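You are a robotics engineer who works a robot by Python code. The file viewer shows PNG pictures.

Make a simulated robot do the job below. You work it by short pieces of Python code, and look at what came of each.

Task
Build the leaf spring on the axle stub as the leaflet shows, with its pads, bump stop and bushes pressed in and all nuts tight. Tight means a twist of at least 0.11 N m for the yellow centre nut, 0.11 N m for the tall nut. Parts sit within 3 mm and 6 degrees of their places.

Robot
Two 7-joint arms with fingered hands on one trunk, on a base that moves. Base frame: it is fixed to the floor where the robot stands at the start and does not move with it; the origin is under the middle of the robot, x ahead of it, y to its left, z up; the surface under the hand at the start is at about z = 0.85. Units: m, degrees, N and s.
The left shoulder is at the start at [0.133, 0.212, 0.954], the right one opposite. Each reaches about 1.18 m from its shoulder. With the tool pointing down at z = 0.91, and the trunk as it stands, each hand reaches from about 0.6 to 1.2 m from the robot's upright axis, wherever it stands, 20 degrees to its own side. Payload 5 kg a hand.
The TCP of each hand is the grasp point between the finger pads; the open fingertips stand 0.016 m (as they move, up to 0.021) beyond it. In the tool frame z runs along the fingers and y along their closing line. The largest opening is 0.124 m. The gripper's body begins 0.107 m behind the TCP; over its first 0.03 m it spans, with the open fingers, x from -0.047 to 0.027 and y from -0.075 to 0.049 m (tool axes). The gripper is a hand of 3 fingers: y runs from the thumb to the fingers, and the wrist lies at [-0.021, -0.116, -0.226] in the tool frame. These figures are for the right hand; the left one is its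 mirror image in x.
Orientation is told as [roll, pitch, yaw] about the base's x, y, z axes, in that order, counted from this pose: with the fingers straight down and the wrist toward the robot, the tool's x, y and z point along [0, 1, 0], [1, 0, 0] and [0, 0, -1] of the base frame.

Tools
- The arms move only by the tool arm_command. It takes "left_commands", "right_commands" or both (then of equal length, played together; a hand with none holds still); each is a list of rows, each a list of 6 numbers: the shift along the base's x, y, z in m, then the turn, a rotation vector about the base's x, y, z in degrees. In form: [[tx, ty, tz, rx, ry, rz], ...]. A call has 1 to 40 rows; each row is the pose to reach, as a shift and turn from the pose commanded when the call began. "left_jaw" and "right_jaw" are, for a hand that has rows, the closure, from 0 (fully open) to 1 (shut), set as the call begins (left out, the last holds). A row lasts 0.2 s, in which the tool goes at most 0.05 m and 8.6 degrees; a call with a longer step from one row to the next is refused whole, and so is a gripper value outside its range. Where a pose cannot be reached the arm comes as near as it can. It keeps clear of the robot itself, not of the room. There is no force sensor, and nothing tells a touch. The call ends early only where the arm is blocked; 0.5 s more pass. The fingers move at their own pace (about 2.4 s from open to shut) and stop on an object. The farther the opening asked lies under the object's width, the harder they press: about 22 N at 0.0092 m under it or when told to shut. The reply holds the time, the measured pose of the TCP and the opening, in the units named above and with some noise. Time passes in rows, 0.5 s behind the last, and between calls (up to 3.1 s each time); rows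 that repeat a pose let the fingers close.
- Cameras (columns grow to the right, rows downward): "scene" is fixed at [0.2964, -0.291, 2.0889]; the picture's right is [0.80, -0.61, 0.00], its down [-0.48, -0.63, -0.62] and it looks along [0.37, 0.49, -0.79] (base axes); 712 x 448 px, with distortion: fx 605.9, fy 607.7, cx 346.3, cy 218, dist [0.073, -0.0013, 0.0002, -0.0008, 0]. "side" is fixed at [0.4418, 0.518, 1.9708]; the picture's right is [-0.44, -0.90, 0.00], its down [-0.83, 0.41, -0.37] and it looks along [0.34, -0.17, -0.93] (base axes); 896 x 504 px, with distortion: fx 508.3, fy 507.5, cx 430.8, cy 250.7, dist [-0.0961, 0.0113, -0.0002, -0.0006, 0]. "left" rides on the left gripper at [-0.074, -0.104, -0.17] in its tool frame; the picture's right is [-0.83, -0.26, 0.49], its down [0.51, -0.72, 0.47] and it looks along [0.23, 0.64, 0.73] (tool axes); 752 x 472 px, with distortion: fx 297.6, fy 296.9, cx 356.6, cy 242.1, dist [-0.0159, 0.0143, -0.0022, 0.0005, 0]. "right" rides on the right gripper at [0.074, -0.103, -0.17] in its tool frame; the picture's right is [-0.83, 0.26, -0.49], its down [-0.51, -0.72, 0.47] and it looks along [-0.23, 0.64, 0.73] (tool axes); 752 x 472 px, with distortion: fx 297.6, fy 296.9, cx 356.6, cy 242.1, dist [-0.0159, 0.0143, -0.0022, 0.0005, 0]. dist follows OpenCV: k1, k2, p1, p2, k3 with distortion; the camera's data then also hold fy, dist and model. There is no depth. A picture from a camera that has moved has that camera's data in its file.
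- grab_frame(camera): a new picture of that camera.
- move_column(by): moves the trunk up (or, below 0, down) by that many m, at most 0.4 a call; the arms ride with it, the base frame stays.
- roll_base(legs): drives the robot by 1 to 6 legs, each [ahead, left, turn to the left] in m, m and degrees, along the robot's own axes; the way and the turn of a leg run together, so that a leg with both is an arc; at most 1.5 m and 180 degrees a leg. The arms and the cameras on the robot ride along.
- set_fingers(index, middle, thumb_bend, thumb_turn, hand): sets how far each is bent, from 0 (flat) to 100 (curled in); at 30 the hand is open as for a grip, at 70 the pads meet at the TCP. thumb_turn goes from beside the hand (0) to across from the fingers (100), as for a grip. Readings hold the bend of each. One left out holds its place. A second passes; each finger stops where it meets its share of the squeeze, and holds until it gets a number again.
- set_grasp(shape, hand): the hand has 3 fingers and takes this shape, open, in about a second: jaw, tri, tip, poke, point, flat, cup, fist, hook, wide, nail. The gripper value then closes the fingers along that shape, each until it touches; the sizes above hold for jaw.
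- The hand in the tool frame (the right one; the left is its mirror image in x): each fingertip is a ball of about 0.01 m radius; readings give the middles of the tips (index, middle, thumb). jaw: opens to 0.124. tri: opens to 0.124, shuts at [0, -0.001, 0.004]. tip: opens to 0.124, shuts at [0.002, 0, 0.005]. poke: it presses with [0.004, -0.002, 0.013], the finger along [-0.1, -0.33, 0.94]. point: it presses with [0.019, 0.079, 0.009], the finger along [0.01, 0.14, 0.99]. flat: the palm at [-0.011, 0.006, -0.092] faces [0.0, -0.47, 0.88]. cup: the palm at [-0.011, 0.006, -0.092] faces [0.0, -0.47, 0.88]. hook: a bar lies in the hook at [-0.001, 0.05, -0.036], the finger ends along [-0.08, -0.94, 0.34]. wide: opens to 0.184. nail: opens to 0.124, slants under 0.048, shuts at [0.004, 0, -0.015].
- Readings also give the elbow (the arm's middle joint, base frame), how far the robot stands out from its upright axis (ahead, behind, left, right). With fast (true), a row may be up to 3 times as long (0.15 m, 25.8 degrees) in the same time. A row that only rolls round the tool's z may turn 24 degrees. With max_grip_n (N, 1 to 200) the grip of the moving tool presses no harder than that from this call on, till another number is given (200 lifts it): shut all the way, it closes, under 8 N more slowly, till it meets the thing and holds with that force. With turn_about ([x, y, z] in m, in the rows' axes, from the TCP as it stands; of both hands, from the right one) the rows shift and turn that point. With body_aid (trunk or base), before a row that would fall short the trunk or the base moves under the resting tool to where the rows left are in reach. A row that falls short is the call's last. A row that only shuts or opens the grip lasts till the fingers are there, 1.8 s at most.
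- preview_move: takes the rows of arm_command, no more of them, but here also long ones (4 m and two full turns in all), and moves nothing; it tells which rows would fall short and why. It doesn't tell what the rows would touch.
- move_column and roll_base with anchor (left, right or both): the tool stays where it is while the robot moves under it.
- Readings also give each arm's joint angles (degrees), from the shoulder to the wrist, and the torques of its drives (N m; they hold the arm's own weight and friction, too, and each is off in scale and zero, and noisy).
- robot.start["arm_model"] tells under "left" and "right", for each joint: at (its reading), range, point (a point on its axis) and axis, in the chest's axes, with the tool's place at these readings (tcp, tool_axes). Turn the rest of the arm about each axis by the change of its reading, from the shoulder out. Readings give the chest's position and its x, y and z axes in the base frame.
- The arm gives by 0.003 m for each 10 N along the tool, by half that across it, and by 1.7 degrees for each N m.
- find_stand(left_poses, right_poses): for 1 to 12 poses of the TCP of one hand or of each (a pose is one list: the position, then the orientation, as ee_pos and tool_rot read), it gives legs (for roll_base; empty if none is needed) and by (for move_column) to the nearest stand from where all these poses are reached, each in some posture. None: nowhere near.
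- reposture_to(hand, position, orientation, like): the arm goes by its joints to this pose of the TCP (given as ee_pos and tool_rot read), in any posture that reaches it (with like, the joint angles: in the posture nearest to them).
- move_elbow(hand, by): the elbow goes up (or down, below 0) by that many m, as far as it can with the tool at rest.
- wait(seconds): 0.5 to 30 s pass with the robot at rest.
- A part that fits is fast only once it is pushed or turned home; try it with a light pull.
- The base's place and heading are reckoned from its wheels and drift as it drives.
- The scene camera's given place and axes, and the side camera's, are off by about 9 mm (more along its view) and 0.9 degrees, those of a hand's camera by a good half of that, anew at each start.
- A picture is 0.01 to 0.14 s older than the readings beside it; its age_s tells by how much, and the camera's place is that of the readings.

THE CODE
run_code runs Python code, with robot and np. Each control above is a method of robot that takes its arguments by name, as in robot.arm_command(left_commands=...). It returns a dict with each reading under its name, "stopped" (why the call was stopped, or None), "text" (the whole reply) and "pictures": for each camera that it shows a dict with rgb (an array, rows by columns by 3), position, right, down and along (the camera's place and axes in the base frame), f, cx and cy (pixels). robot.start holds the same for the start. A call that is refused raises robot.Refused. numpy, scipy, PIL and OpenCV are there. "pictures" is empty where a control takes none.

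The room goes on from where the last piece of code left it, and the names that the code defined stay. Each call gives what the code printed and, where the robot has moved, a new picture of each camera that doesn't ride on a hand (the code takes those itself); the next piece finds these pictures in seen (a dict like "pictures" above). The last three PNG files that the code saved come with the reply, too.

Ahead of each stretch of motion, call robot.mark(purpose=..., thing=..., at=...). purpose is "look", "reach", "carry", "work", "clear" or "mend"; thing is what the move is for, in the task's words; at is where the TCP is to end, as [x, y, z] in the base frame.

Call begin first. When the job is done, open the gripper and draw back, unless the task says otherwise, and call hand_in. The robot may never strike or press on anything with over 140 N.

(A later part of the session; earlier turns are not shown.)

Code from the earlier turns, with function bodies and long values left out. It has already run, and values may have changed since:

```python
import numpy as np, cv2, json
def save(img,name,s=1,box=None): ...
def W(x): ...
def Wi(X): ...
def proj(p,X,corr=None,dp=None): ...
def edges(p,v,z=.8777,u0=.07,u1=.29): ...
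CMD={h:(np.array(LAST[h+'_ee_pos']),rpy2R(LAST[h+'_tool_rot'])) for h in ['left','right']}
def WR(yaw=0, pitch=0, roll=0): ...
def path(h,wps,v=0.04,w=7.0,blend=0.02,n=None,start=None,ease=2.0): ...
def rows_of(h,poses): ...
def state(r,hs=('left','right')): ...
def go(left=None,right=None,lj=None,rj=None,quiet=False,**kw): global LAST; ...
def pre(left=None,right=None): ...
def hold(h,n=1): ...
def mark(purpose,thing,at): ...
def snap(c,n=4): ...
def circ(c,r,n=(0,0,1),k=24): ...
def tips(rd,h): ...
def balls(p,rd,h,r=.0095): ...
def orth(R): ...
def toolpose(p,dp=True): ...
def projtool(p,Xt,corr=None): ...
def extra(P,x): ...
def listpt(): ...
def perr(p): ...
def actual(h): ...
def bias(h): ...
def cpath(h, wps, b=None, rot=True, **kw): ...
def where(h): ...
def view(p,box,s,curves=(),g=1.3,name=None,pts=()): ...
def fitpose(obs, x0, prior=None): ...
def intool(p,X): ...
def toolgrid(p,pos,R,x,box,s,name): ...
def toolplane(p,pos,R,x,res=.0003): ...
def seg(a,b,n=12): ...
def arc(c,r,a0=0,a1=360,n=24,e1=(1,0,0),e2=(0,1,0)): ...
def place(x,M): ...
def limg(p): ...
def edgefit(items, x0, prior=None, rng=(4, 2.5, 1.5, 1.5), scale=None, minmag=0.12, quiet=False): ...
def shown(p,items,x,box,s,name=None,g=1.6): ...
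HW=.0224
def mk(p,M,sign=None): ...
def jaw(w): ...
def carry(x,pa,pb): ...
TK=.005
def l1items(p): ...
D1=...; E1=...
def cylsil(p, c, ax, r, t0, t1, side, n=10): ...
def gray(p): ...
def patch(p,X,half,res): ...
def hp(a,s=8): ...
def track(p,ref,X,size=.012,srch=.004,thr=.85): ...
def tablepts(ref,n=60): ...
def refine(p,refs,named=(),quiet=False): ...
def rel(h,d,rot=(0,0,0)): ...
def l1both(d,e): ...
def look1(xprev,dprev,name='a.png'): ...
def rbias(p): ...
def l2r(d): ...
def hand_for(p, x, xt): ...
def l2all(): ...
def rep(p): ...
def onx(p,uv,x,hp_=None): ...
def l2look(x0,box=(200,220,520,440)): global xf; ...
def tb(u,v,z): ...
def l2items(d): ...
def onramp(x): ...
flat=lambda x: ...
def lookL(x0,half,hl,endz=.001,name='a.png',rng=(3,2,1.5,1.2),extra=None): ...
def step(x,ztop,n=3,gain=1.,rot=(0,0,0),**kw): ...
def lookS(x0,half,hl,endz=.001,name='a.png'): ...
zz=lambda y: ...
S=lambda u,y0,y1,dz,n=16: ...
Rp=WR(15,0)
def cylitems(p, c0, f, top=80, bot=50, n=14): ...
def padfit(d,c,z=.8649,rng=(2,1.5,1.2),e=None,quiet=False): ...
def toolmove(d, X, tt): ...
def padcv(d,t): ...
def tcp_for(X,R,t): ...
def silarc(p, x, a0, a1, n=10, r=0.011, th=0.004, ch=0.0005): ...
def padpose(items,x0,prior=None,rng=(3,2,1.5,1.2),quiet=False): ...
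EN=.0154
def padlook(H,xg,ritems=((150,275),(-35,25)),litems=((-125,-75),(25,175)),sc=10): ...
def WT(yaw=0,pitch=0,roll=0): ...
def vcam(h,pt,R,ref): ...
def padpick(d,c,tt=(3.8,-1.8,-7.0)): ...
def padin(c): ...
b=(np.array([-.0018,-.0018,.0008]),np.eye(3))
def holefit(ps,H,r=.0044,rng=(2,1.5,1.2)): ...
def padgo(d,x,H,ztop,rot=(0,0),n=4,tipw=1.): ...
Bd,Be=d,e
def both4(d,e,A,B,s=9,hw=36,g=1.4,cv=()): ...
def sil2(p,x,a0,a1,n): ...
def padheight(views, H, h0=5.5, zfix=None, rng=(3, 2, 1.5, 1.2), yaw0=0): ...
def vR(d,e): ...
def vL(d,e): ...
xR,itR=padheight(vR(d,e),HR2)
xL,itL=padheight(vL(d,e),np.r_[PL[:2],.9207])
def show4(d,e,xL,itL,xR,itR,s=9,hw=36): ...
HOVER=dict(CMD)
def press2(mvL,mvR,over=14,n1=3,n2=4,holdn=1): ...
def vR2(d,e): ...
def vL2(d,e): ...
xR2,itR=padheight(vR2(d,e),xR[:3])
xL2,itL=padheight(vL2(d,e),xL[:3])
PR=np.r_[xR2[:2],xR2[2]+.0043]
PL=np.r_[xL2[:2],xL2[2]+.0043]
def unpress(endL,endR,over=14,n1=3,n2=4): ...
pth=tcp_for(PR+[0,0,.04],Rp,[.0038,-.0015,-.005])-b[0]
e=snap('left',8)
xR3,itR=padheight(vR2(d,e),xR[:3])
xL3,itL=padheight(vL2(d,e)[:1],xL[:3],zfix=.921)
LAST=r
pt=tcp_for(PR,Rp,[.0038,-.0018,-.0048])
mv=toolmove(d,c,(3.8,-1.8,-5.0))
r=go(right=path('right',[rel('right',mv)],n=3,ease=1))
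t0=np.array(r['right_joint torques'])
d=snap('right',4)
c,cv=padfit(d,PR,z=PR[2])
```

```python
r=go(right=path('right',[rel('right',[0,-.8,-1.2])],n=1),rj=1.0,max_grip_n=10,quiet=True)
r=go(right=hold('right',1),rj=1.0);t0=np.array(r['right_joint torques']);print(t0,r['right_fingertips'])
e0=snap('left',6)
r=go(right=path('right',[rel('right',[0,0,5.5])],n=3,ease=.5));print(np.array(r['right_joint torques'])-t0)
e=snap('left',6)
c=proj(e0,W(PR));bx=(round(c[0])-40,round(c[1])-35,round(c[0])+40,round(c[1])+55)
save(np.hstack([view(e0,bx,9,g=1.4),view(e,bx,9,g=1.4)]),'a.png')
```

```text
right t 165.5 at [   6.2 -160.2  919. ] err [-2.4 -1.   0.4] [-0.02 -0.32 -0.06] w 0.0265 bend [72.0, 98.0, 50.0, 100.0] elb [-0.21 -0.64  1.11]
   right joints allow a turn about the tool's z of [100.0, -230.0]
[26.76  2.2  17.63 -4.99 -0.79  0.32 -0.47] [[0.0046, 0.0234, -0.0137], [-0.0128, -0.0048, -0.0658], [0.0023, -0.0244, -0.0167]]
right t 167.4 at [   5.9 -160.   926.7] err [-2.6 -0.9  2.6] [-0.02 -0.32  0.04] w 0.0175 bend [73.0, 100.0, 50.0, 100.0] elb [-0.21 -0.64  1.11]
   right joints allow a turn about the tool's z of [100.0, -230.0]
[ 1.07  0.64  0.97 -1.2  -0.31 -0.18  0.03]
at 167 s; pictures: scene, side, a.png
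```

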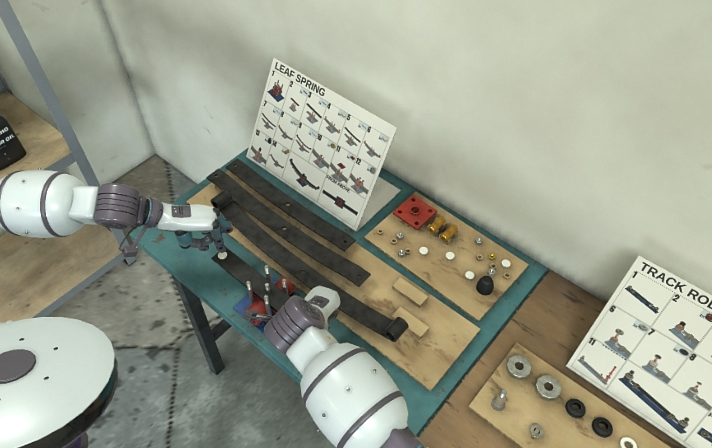

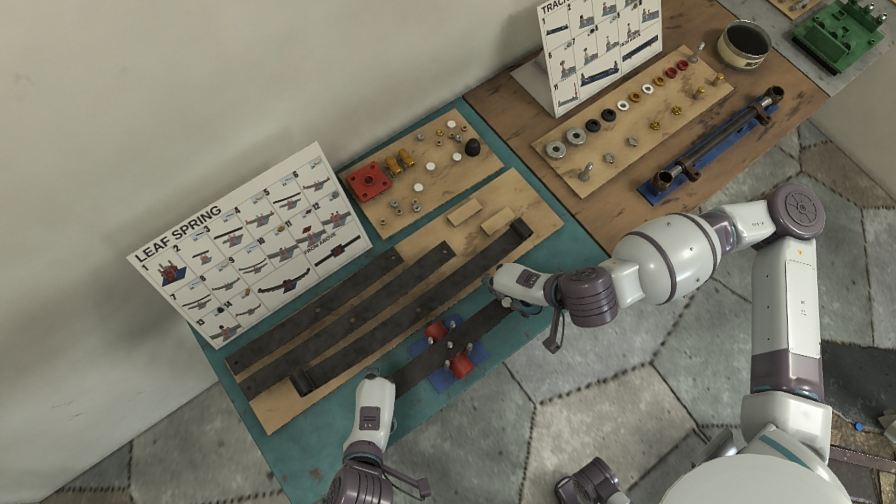

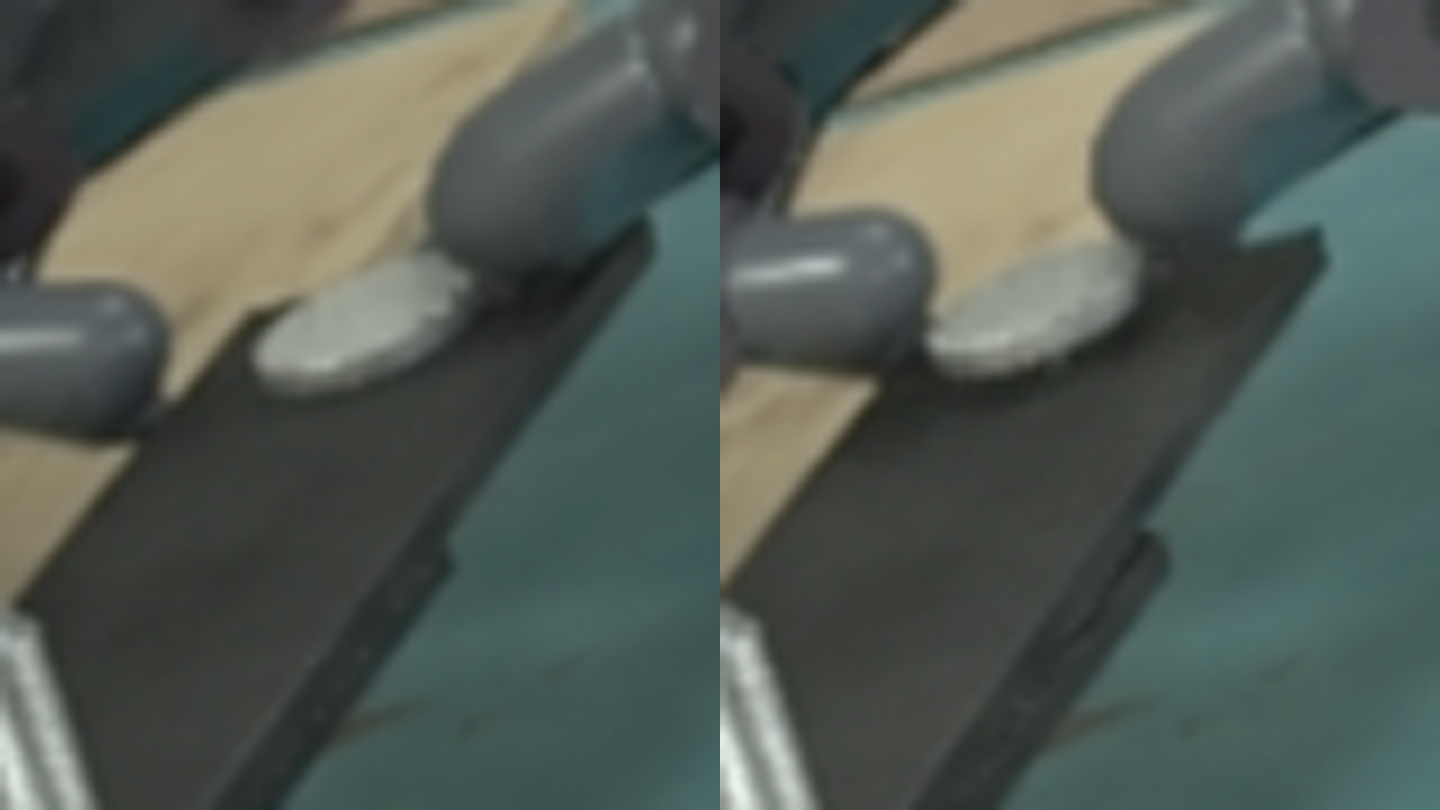

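```python
d=snap('right',8);e=snap('left',8);refine(d,[D1,Bd],['uNL']);refine(e,[E1],['uNL'])
V=lambda d,e:[(e,[seg([-HW,-EN+.002,-TK],[-HW,.025,-TK],14),seg([HW,.008,0],[HW,.035,0],14),seg([-HW+.001,-EN,0],[-.014,-EN,0],6)],[(40,140)]),
                     (d,[seg([-HW,.012,-TK],[-HW,.04,-TK],14),seg([HW,.016,0],[HW,.04,0],8)],[(150,270),(-30,20)])]
xR4,itR=padheight(V(d,e),xR2[:3]+[.004,0,0],h0=7,yaw0=1.5)
def show2(d,e,x,it,s=9,hw=42):
    ims=[]
    for p in(e,d):
        c=proj(p,W(x[:3]));im=view(p,(round(c[0])-hw,round(c[1])-hw,round(c[0])+hw,round(c[1])+hw),s,[i[1](x) for i in it if i[0] is p],g=1.4)
        o=np.zeros((2*hw*s,2*hw*s,3),np.uint8);o[:im.shape[0],:im.shape[1]]=im;ims.append(o)
    save(np.hstack(ims),'a.png')
show2(d,e,xR4,itR);print(intool(d,W(xR4[:3]+[0,0,xR4[4]/1000]))*1000)
save(view(e,(300,50,620,380),3.5,g=1.6),'b.png')
```

```text
right refined n 10 dp [-0.4 -1.2 -0.6] [ 0.02  0.07 -0.08] med res 0.11
left refined n 11 dp [-1.3 -0.4 -1.1] [ 0.    0.1  -0.09] med res 0.1
fit [   4.13 -157.98  921.52    0.7     9.51] sd [0.17 0.15 0.19 0.27 0.3 ] rms [(0.09, 14), (0.31, 14), (0.2, 6), (0.64, 10), (0.12, 13), (0.2, 8), (0.26, 12), (0.33, 5)]
[ 3.8734  0.2736 -4.8593]
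at 167 s; pictures: a.png, b.png
```

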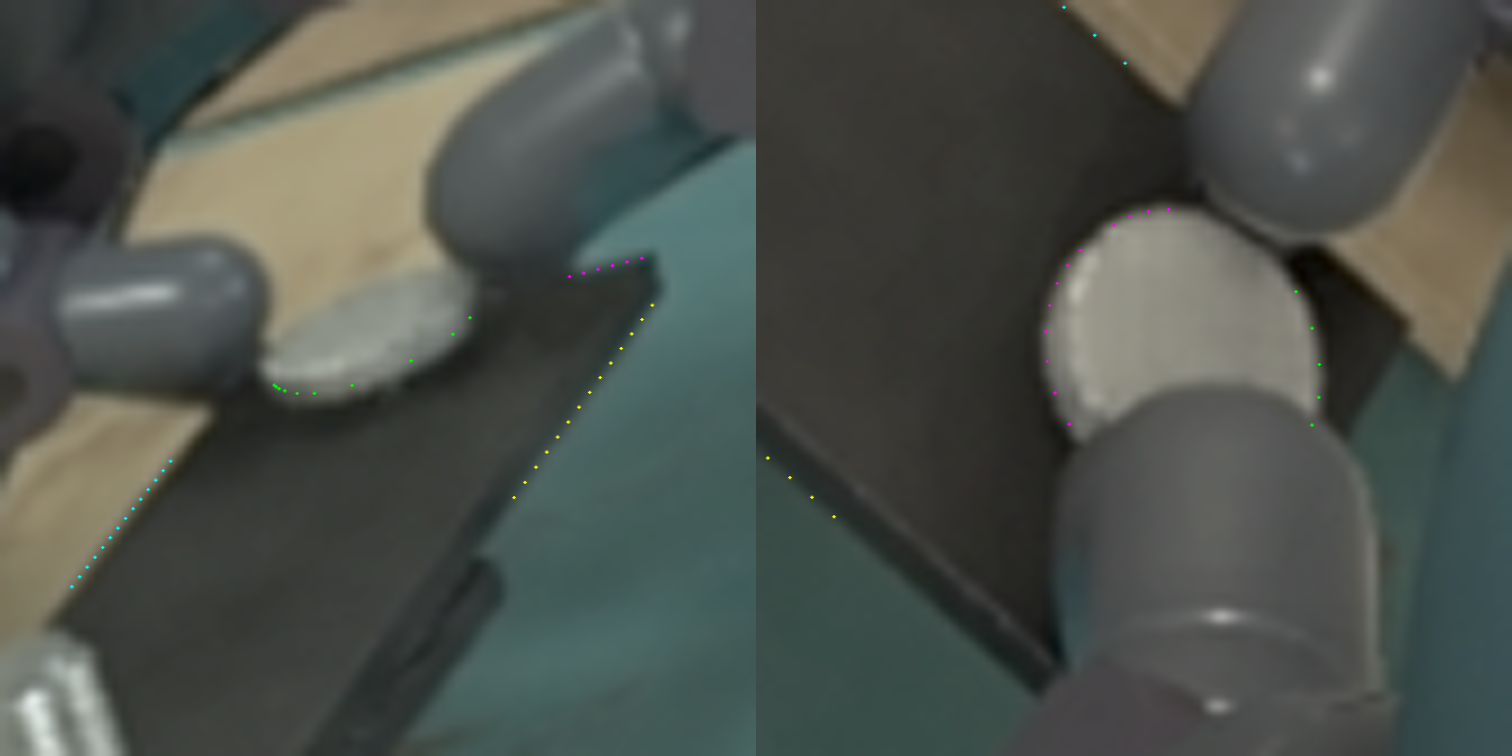

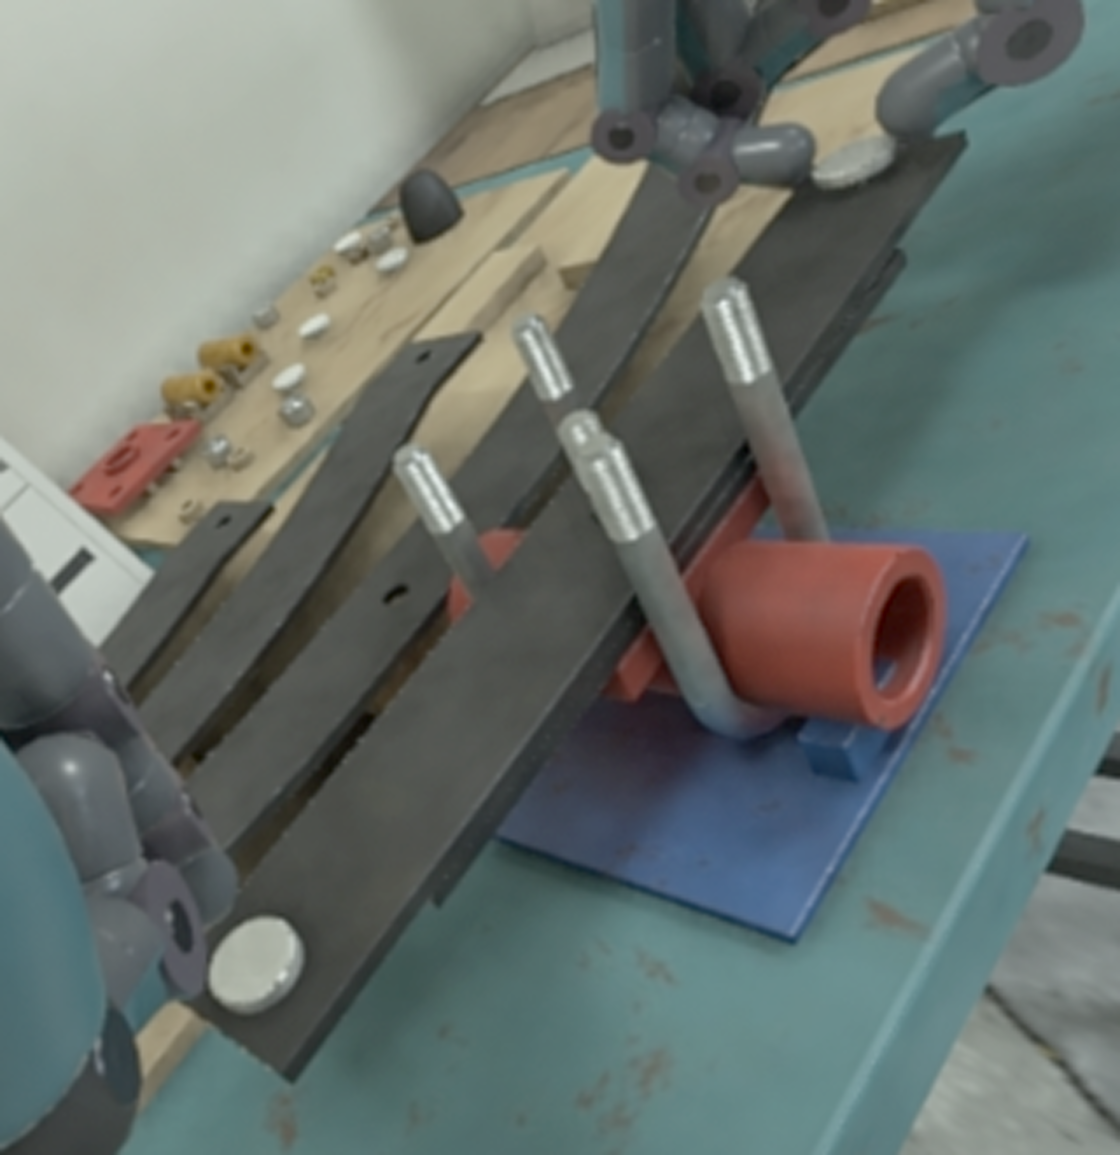

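```python
mark('mend','white pad',Wi(CMD['right'][0]))
HR2=xR4[:3].copy();dprev=d
r=go(right=path('right',[rel('right',[0,0,4])],n=2,ease=.5),quiet=True)
xg=np.r_[HR2+[0,0,.009],0,0]
x,d,e=padlook(HR2,lambda d:carry(np.r_[xg,0],dprev,d)[:5],litems=((-150,-80),(40,140)))
refine(d,[D1,Bd],['uNL'],quiet=True)
itl=[mk(e,seg([-HW,-EN+.002,-TK],[-HW,.025,-TK],14)),mk(e,seg([HW,0,0],[HW,.035,0],14)),mk(e,seg([-HW+.001,-EN,0],[-.008,-EN,0],8)),mk(d,seg([-HW,.012,-TK],[-HW,.04,-TK],14)),mk(d,seg([HW,.016,0],[HW,.04,0],8)),mk(d,seg([HW-.001,-EN,0],[HW-.012,-EN,0],6))]
xh=edgefit(itl,np.r_[HR2,0,0,.7],prior=lambda x:[x[3]/1.,x[4]/1.]*12,rng=(2,1.5,1.2))
x,its=padpose([(d,150,275),(d,-35,25),(e,-150,-80),(e,40,140)],x);print((x[:3]-xh[:3])*1000,(Wi(place(np.r_[x,0],[0,0,-.009]))-xh[:3])*1000)
```

```text
fit [   4.29 -157.37  932.6    -4.11   -0.74] sd [0.14 0.12 0.16 1.07 1.21] rms [(0.1, 12), (0.07, 5), (0.28, 5), (0.06, 10)]
pad-hole [ 0.2  0.6 11.1] tip [ 0.3 -0.   2.1] in tool [ 3.7  0.5 -3.2]
fit [   4.28 -159.11  921.27    0.03    0.04    1.08] sd [0.22 0.21 0.18 0.27 0.2  0.36] rms [(0.09, 14), (0.11, 14), (0.0, 8), (0.1, 14), (0.1, 8), (0.05, 6)]
fit [   4.56 -157.67  932.56   -4.18   -1.29] sd [0.15 0.13 0.19 1.24 1.34] rms [(0.11, 12), (0.04, 5), (0.45, 5), (0.12, 10)]
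[ 0.2873  1.4355 11.2927] [0.4892 0.7791 2.3189]
at 168 s; pictures: scene, side, a.png
```

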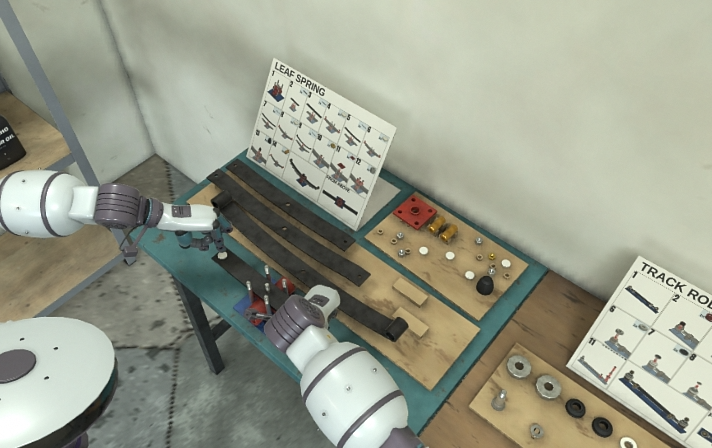

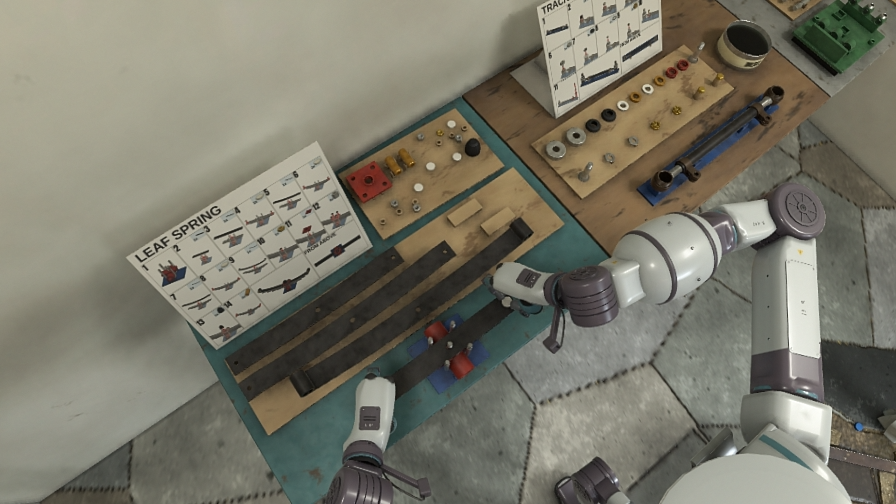

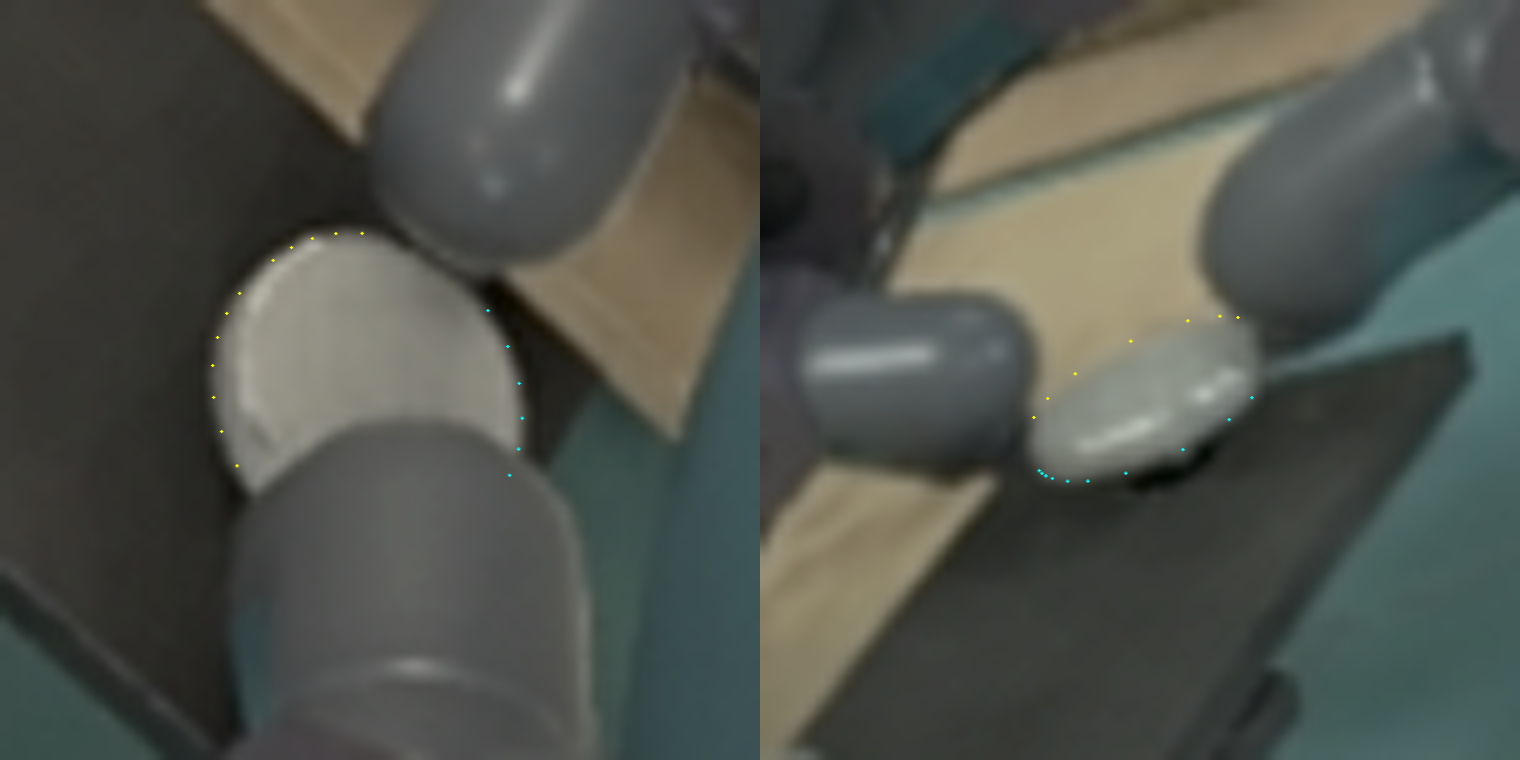

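```python
HR2=np.r_[xh[0],-.1586,xh[2]];dprev=d;xprev=x;t0=np.array(LAST['right_joint torques'])
r=go(right=path('right',[rel('right',[-.4,-.6,-7.8])],n=3,ease=.5));print(np.array(r['right_joint torques'])-t0)
def rlook(x0,h0):
    d=snap('right',8);e=snap('left',8);refine(d,[D1,Bd],['uNL'],quiet=True);refine(e,[E1],['uNL'],quiet=True)
    V=[(e,[seg([-HW,-EN+.002,-TK],[-HW,.025,-TK],14),seg([HW,.012,0],[HW,.035,0],14),seg([-HW+.001,-EN,0],[-.016,-EN,0],5)],[(50,140)]),
                     (d,[seg([-HW,.012,-TK],[-HW,.04,-TK],14),seg([HW,.016,0],[HW,.04,0],8),seg([HW-.001,-EN,0],[HW-.012,-EN,0],6)],[(150,270),(-30,20)])]
    x,it=padheight(V,x0,h0=h0,yaw0=.7,rng=(2.5,2,1.5,1.2));show2(d,e,x,it);print('in tool',intool(d,W(x[:3]+[0,0,x[4]/1000]))*1000);return x,d,e
xR5,d,e=rlook(HR2,5)
```

```text
right t 169.2 at [   5.  -160.5  923.9] err [-3.1 -0.7  3.6] [ 0.1  -0.39  0.04] w 0.0136 bend [73.0, 100.0, 50.0, 100.0] elb [-0.22 -0.64  1.11]
   right joints allow a turn about the tool's z of [100.0, -230.0]
[-2.11 -0.44 -2.32  0.97  0.58 -0.26 -0.05]
fit [   3.95 -158.41  921.19    0.69    4.63] sd [0.15 0.12 0.17 0.26 0.23] rms [(0.09, 14), (0.21, 14), (0.1, 4), (0.01, 9), (0.1, 11), (0.14, 8), (0.99, 6), (0.2, 12), (0.44, 4)]
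in tool [ 3.4816  0.4616 -3.0549]
at 169 s; pictures: scene, side, a.png
```

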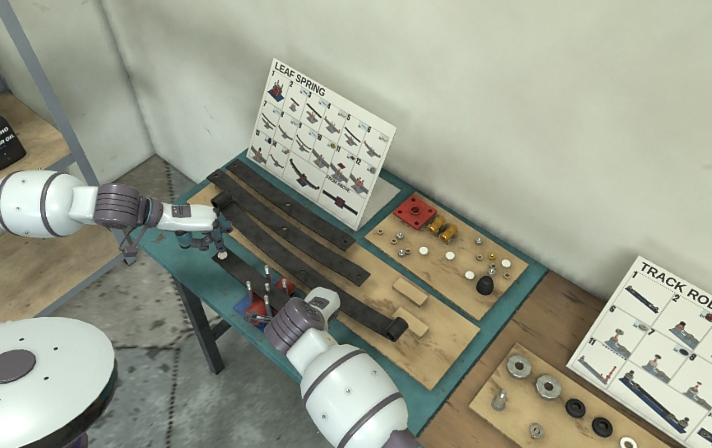

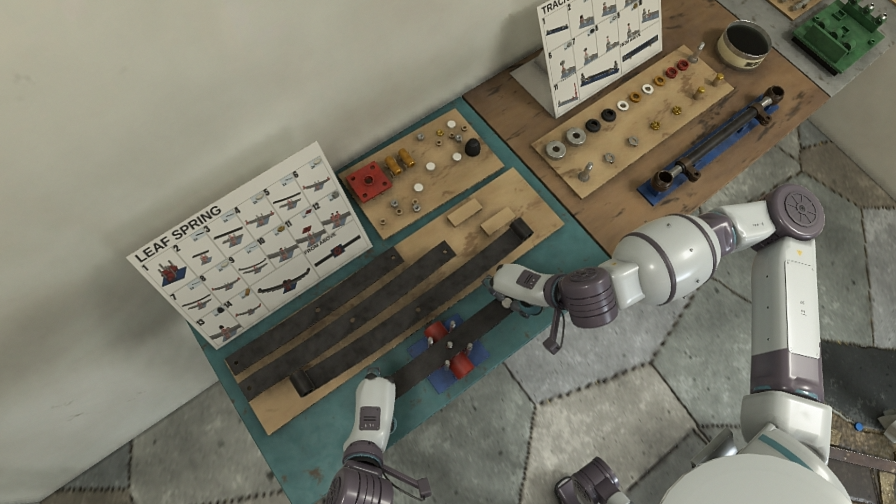

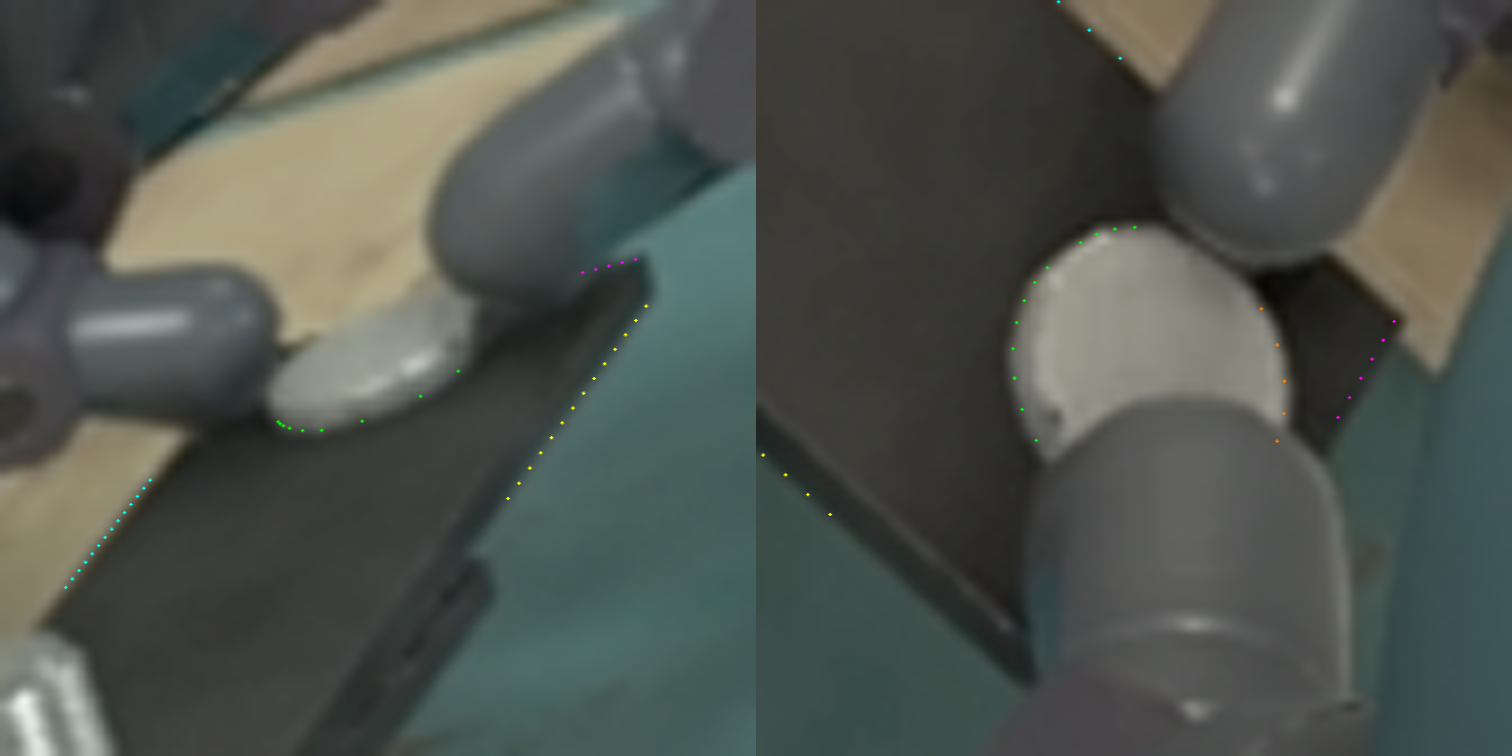

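```python
mark('work','white pads',Wi(CMD['right'][0]))
t0={h:np.array(LAST[h+'_joint torques']) for h in('left','right')};t0['right']=t0['right']+[2.1,.4,2.3,-1,-.6,.3,0]
HL=CMD['left'];HRc=CMD['right']
a=path('left',[rel('left',[-2.6,5.1,-14.8])],n=3,ease=1);a+=path('left',[rel('left',[-2.6,5.1,-24.5])],n=3,ease=.5,start=a[-1])
c=hold('right',3)+path('right',[rel('right',[0,0,-7.5])],n=3,ease=.5)
r=go(left=a+[a[-1]],right=c+[c[-1]],max_grip_n=20)
for h in t0: print(h,np.round(np.array(r[h+'_joint torques'])-t0[h],1))
xR6,d,e=rlook(xR5[:3],4.5)
```

```text
left t 170.9 at [ -2.4 159.9 941. ] err [-1.   0.7  9.1] [-0.42 -0.44  0.11] w 0.0 bend [70.0, 93.0, 100.0, 100.0] elb [-0.43  0.62  1.09]
right t 170.9 at [   5.8 -162.7  920.9] err [-2.3 -3.   8.1] [ 0.33 -0.84 -0.06] w 0.015 bend [73.0, 100.0, 50.0, 100.0] elb [-0.21 -0.64  1.11]
   left joints allow a turn about the tool's z of [210.0, -40.0]
   right joints allow a turn about the tool's z of [100.0, -230.0]
left [-9.1 -0.2 -9.   1.8  0.8 -2.5 -0.3]
right [-8.4  0.7 -8.   2.   1.6 -1.  -0.1]
fit [   4.03 -158.57  921.25    0.44    4.93] sd [0.15 0.13 0.15 0.28 0.22] rms [(0.09, 14), (0.21, 14), (0.08, 5), (0.09, 9), (0.05, 12), (0.24, 8), (0.82, 6), (0.29, 12), (0.51, 4)]
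in tool [ 4.3843  0.7479 -3.8152]
at 171 s; pictures: scene, side, a.png
```

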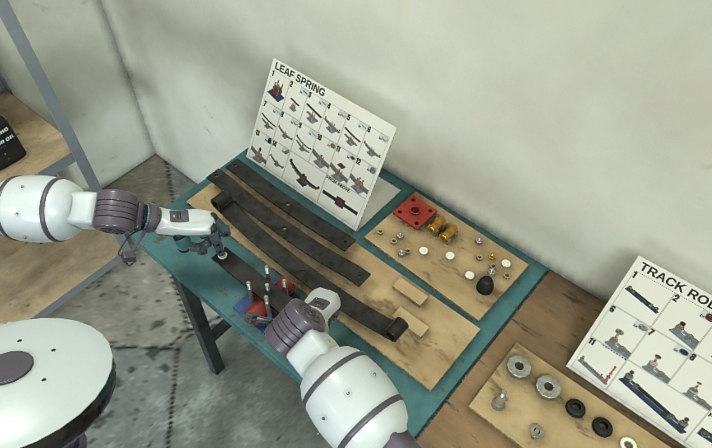

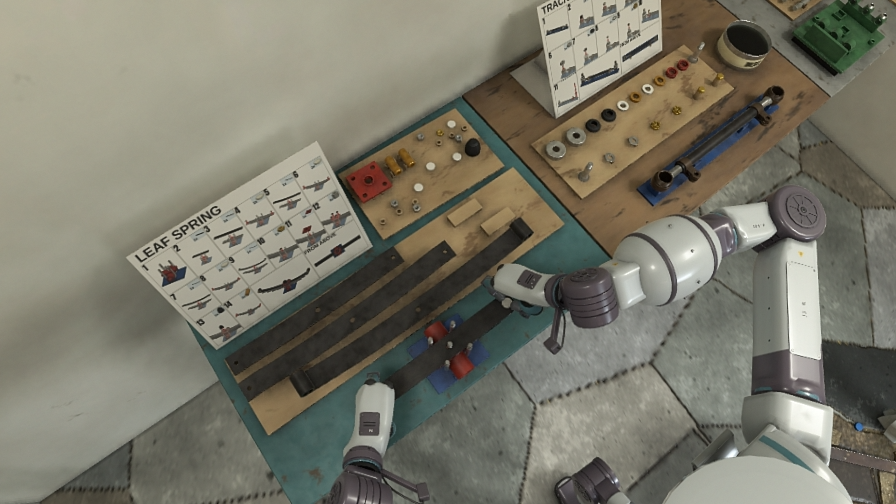

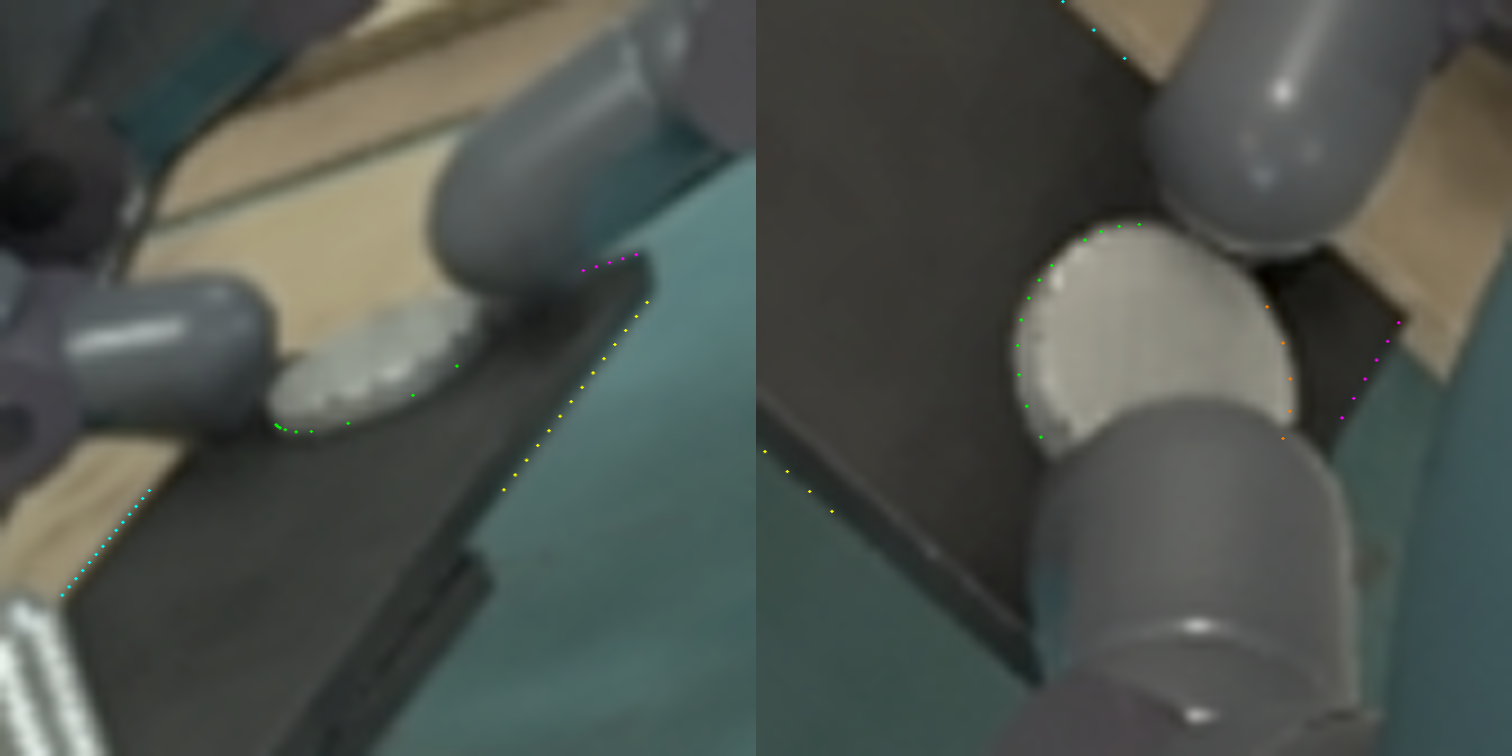

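```python
Pd1,Pe1=d,e
a=path('left',[rel('left',[0,0,10])],n=3,ease=.5);a+=path('left',[(Wi(HL[0]),HL[1])],n=3,ease=1,start=a[-1])
c=path('right',[rel('right',[0,0,8])],n=3,ease=.5);c+=path('right',[rel('right',[0,0,12])],n=3,ease=.5,start=c[-1])
r=go(left=a,right=c)
for h in t0: print(h,np.round(np.array(r[h+'_joint torques'])-t0[h],1))
xR7,d,e=rlook(xR5[:3]+[0,0,.001],6)
```

```text
left t 172.6 at [  1.3 155.6 956.8] err [0.1 1.4 0.4] [0.06 0.08 0.14] w 0.0 bend [71.0, 93.0, 100.0, 100.0] elb [-0.42  0.61  1.1 ]
right t 172.6 at [   6.8 -162.5  924.5] err [-1.4 -2.8 -0.3] [ 0.01 -0.41  0.04] w 0.0127 bend [73.0, 100.0, 50.0, 100.0] elb [-0.21 -0.64  1.11]
   left joints allow a turn about the tool's z of [210.0, -130.0]
   right joints allow a turn about the tool's z of [100.0, -230.0]
left [-0.3 -1.9  0.1 -0.3  0.1 -0.1  0.1]
right [ 1.6  0.4  1.4  0.6 -0.4  0.3  0.2]
fit [   4.87 -158.57  922.72    1.11    4.54] sd [0.18 0.18 0.2  0.3  0.31] rms [(0.09, 14), (0.3, 14), (0.2, 4), (0.15, 9), (0.12, 14), (0.1, 8), (0.88, 6), (0.33, 12), (0.6, 4)]
in tool [ 4.2503  0.4129 -2.6331]
at 173 s; pictures: scene, side, a.png
```

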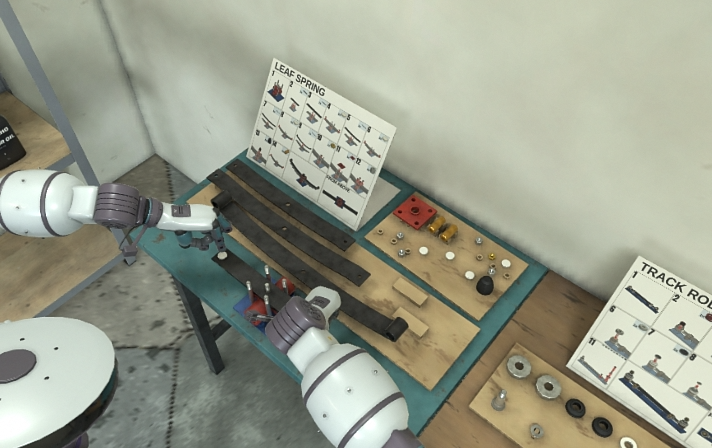

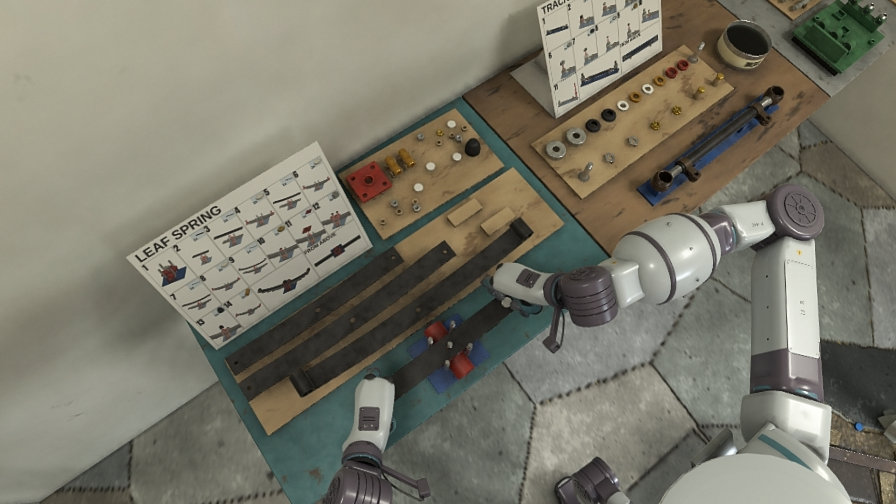

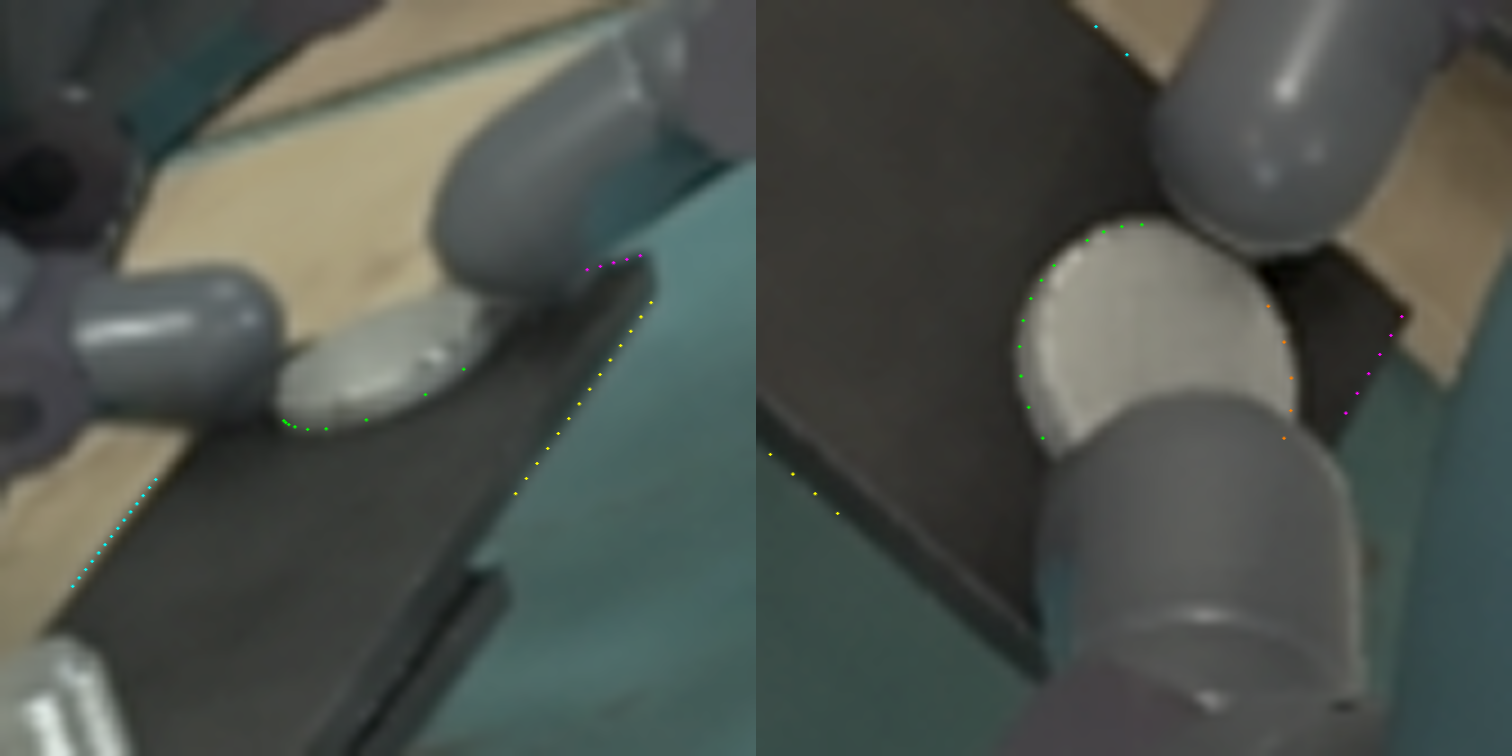

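```python
mark('clear','white pad',[.02,-.14,.98])
r=go(right=path('right',[rel('right',[-2.3,.6,-1]),rel('right',[-2.3,.6,-4])],n=2,ease=.5,blend=0),quiet=True);print(np.round(np.array(r['right_joint torques'])-t0['right'],1))
r=go(right=hold('right',1),rj=jaw(.04),quiet=True)
r=go(right=path('right',[rel('right',[0,0,45])],n=4,ease=1))
d=snap('right',8);e=snap('left',8);refine(d,[D1,Bd],['uNL']);refine(e,[E1],['uNL'])
xR8,itR=padheight(vR(d,e),xR5[:3]-[.001,0,0],h0=4.3,rng=(2,1.5,1.2));xL8,itL=padheight(vL(d,e),xL[:3],h0=4.3,rng=(2,1.5,1.2));show4(d,e,xL8,itL,xR8,itR)
Ad,Ae=d,e
```

```text
[-1.7 -1.9 -0.4  0.5  0.2  0.8  0.2]
right t 176.2 at [   5.4 -160.   967.2] err [-0.5 -0.9  1.4] [ 0.05 -0.19  0.04] w 0.0398 bend [68.0, 93.0, 50.0, 100.0] elb [-0.21 -0.64  1.13]
   right joints allow a turn about the tool's z of [120.0, -230.0]
right refined n 9 dp [-1.8 -0.8  0.6] [-0.03  0.01 -0.05] med res 0.29
left refined n 11 dp [-0.2  0.9 -1.1] [0.07 0.06 0.01] med res 0.09
fit [   2.61 -158.61  921.53    0.39    4.5 ] sd [0.09 0.16 0.13 0.27 0.17] rms [(0.09, 14), (0.19, 14), (0.0, 8), (0.1, 9), (0.19, 15), (0.0, 14), (0.21, 8), (0.56, 5), (0.33, 19)]
fit [  1.26 151.26 920.97   2.02   4.29] sd [0.09 0.09 0.14 0.22 0.16] rms [(0.35, 14), (0.7, 6), (0.19, 8), (0.23, 29), (0.14, 8), (0.29, 3), (0.14, 4), (0.16, 15)]
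at 176 s; pictures: scene, side, a.png
```

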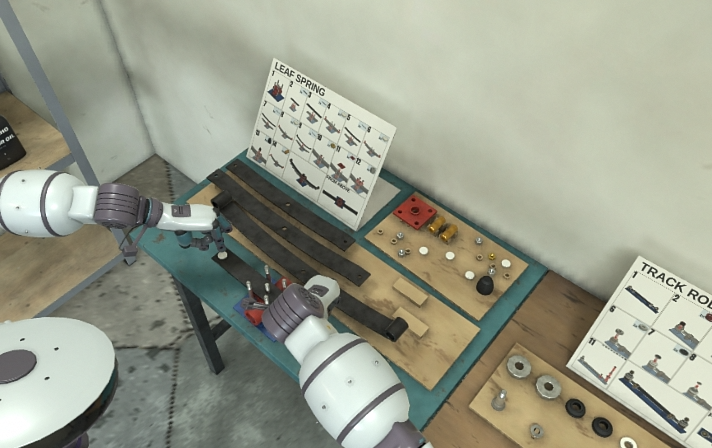

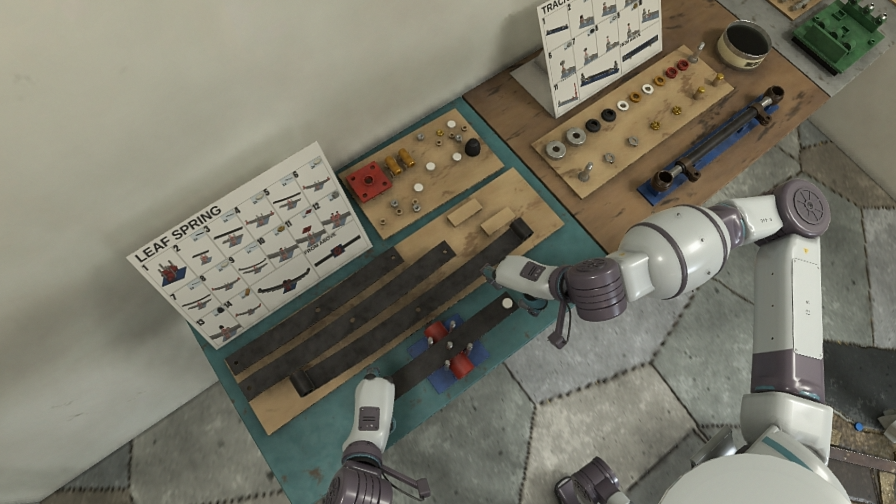

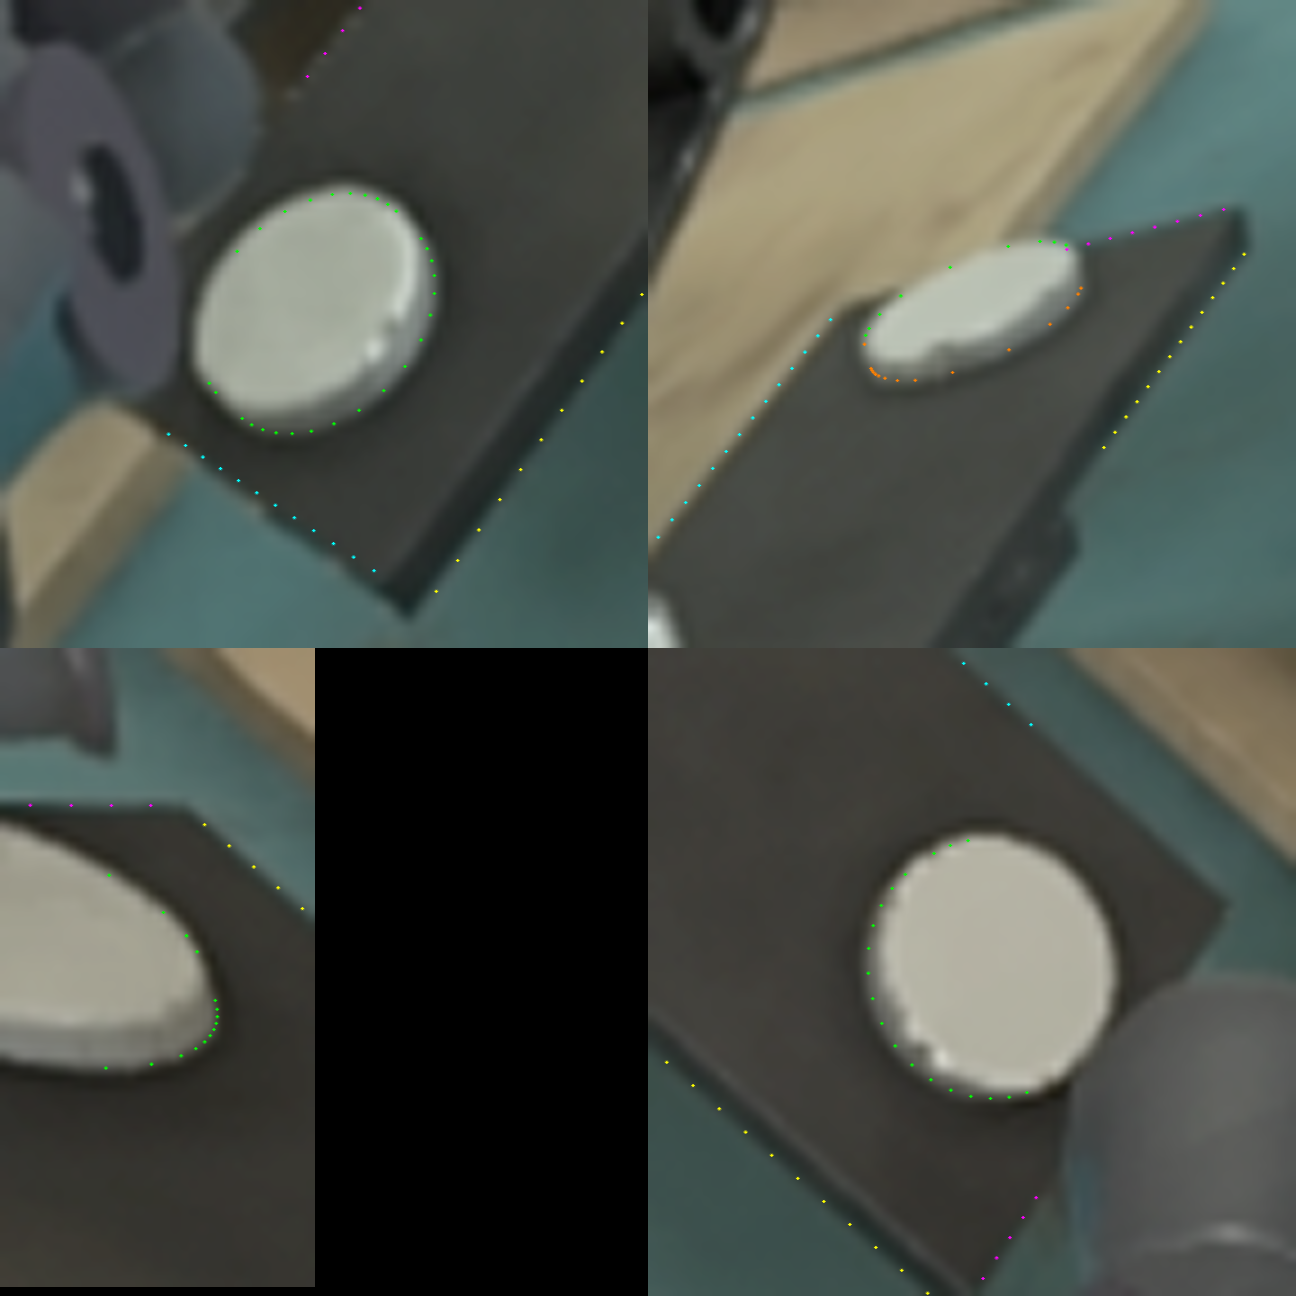

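```python
PL=xL8[:3]+[0,0,.0043];Rln=WT(-25,0);ttL=np.array([-.0038,.0002,-.0032])
pt=tcp_for(PL,Rln,ttL);mark('reach','white pad',pt)
r=robot.set_grasp(shape='nail',hand='left');LAST=r
bl=(np.array([-.0003,.0005,.0006]),np.eye(3))
r=go(left=cpath('left',[(pt+[0,0,.03],Rln),(pt+[0,0,.012],Rln)],b=bl,n=8,ease=1,blend=.01),lj=jaw(.033))
e=snap('left',6);d=snap('right',6);refine(e,[E1,Ae],['uNL']);refine(d,[D1,Ad],['uNL'])
c,cv=padfit(e,PL,z=PL[2]);mv=toolmove(e,c,ttL*1000);print(mv)
save(np.hstack([view(e,(310,250,430,370),6,cv+balls(e,e['rd'],'left')[::2],g=1.4),view(d,(0,40,120,160),6,g=1.4)]),'a.png');print(proj(d,W(PL)))
```

```text
left t 179.3 at [  1.9 153.6 932.5] err [-1.1 -0.7 -1. ] [-0.18  0.08  0.14] w 0.0344 bend [71.0, 93.0, 50.0, 100.0] elb [-0.34  0.59  1.1 ]
   left joints allow a turn about the tool's z of [210.0, -120.0]
left refined n 28 dp [ 0.3  0.8 -1.5] [ 0.05 -0.06 -0.06] med res 0.12
right refined n 18 dp [-1.9 -0.6  0.6] [-0.05  0.03 -0.03] med res 0.09
fit [  1.24 150.92] sd [0.14 0.12] rms [(0.16, 19), (0.34, 11)]
[  0.8499   1.7917 -10.5756]
[-2.7971 28.7581]
at 179 s; pictures: scene, side, a.png
```

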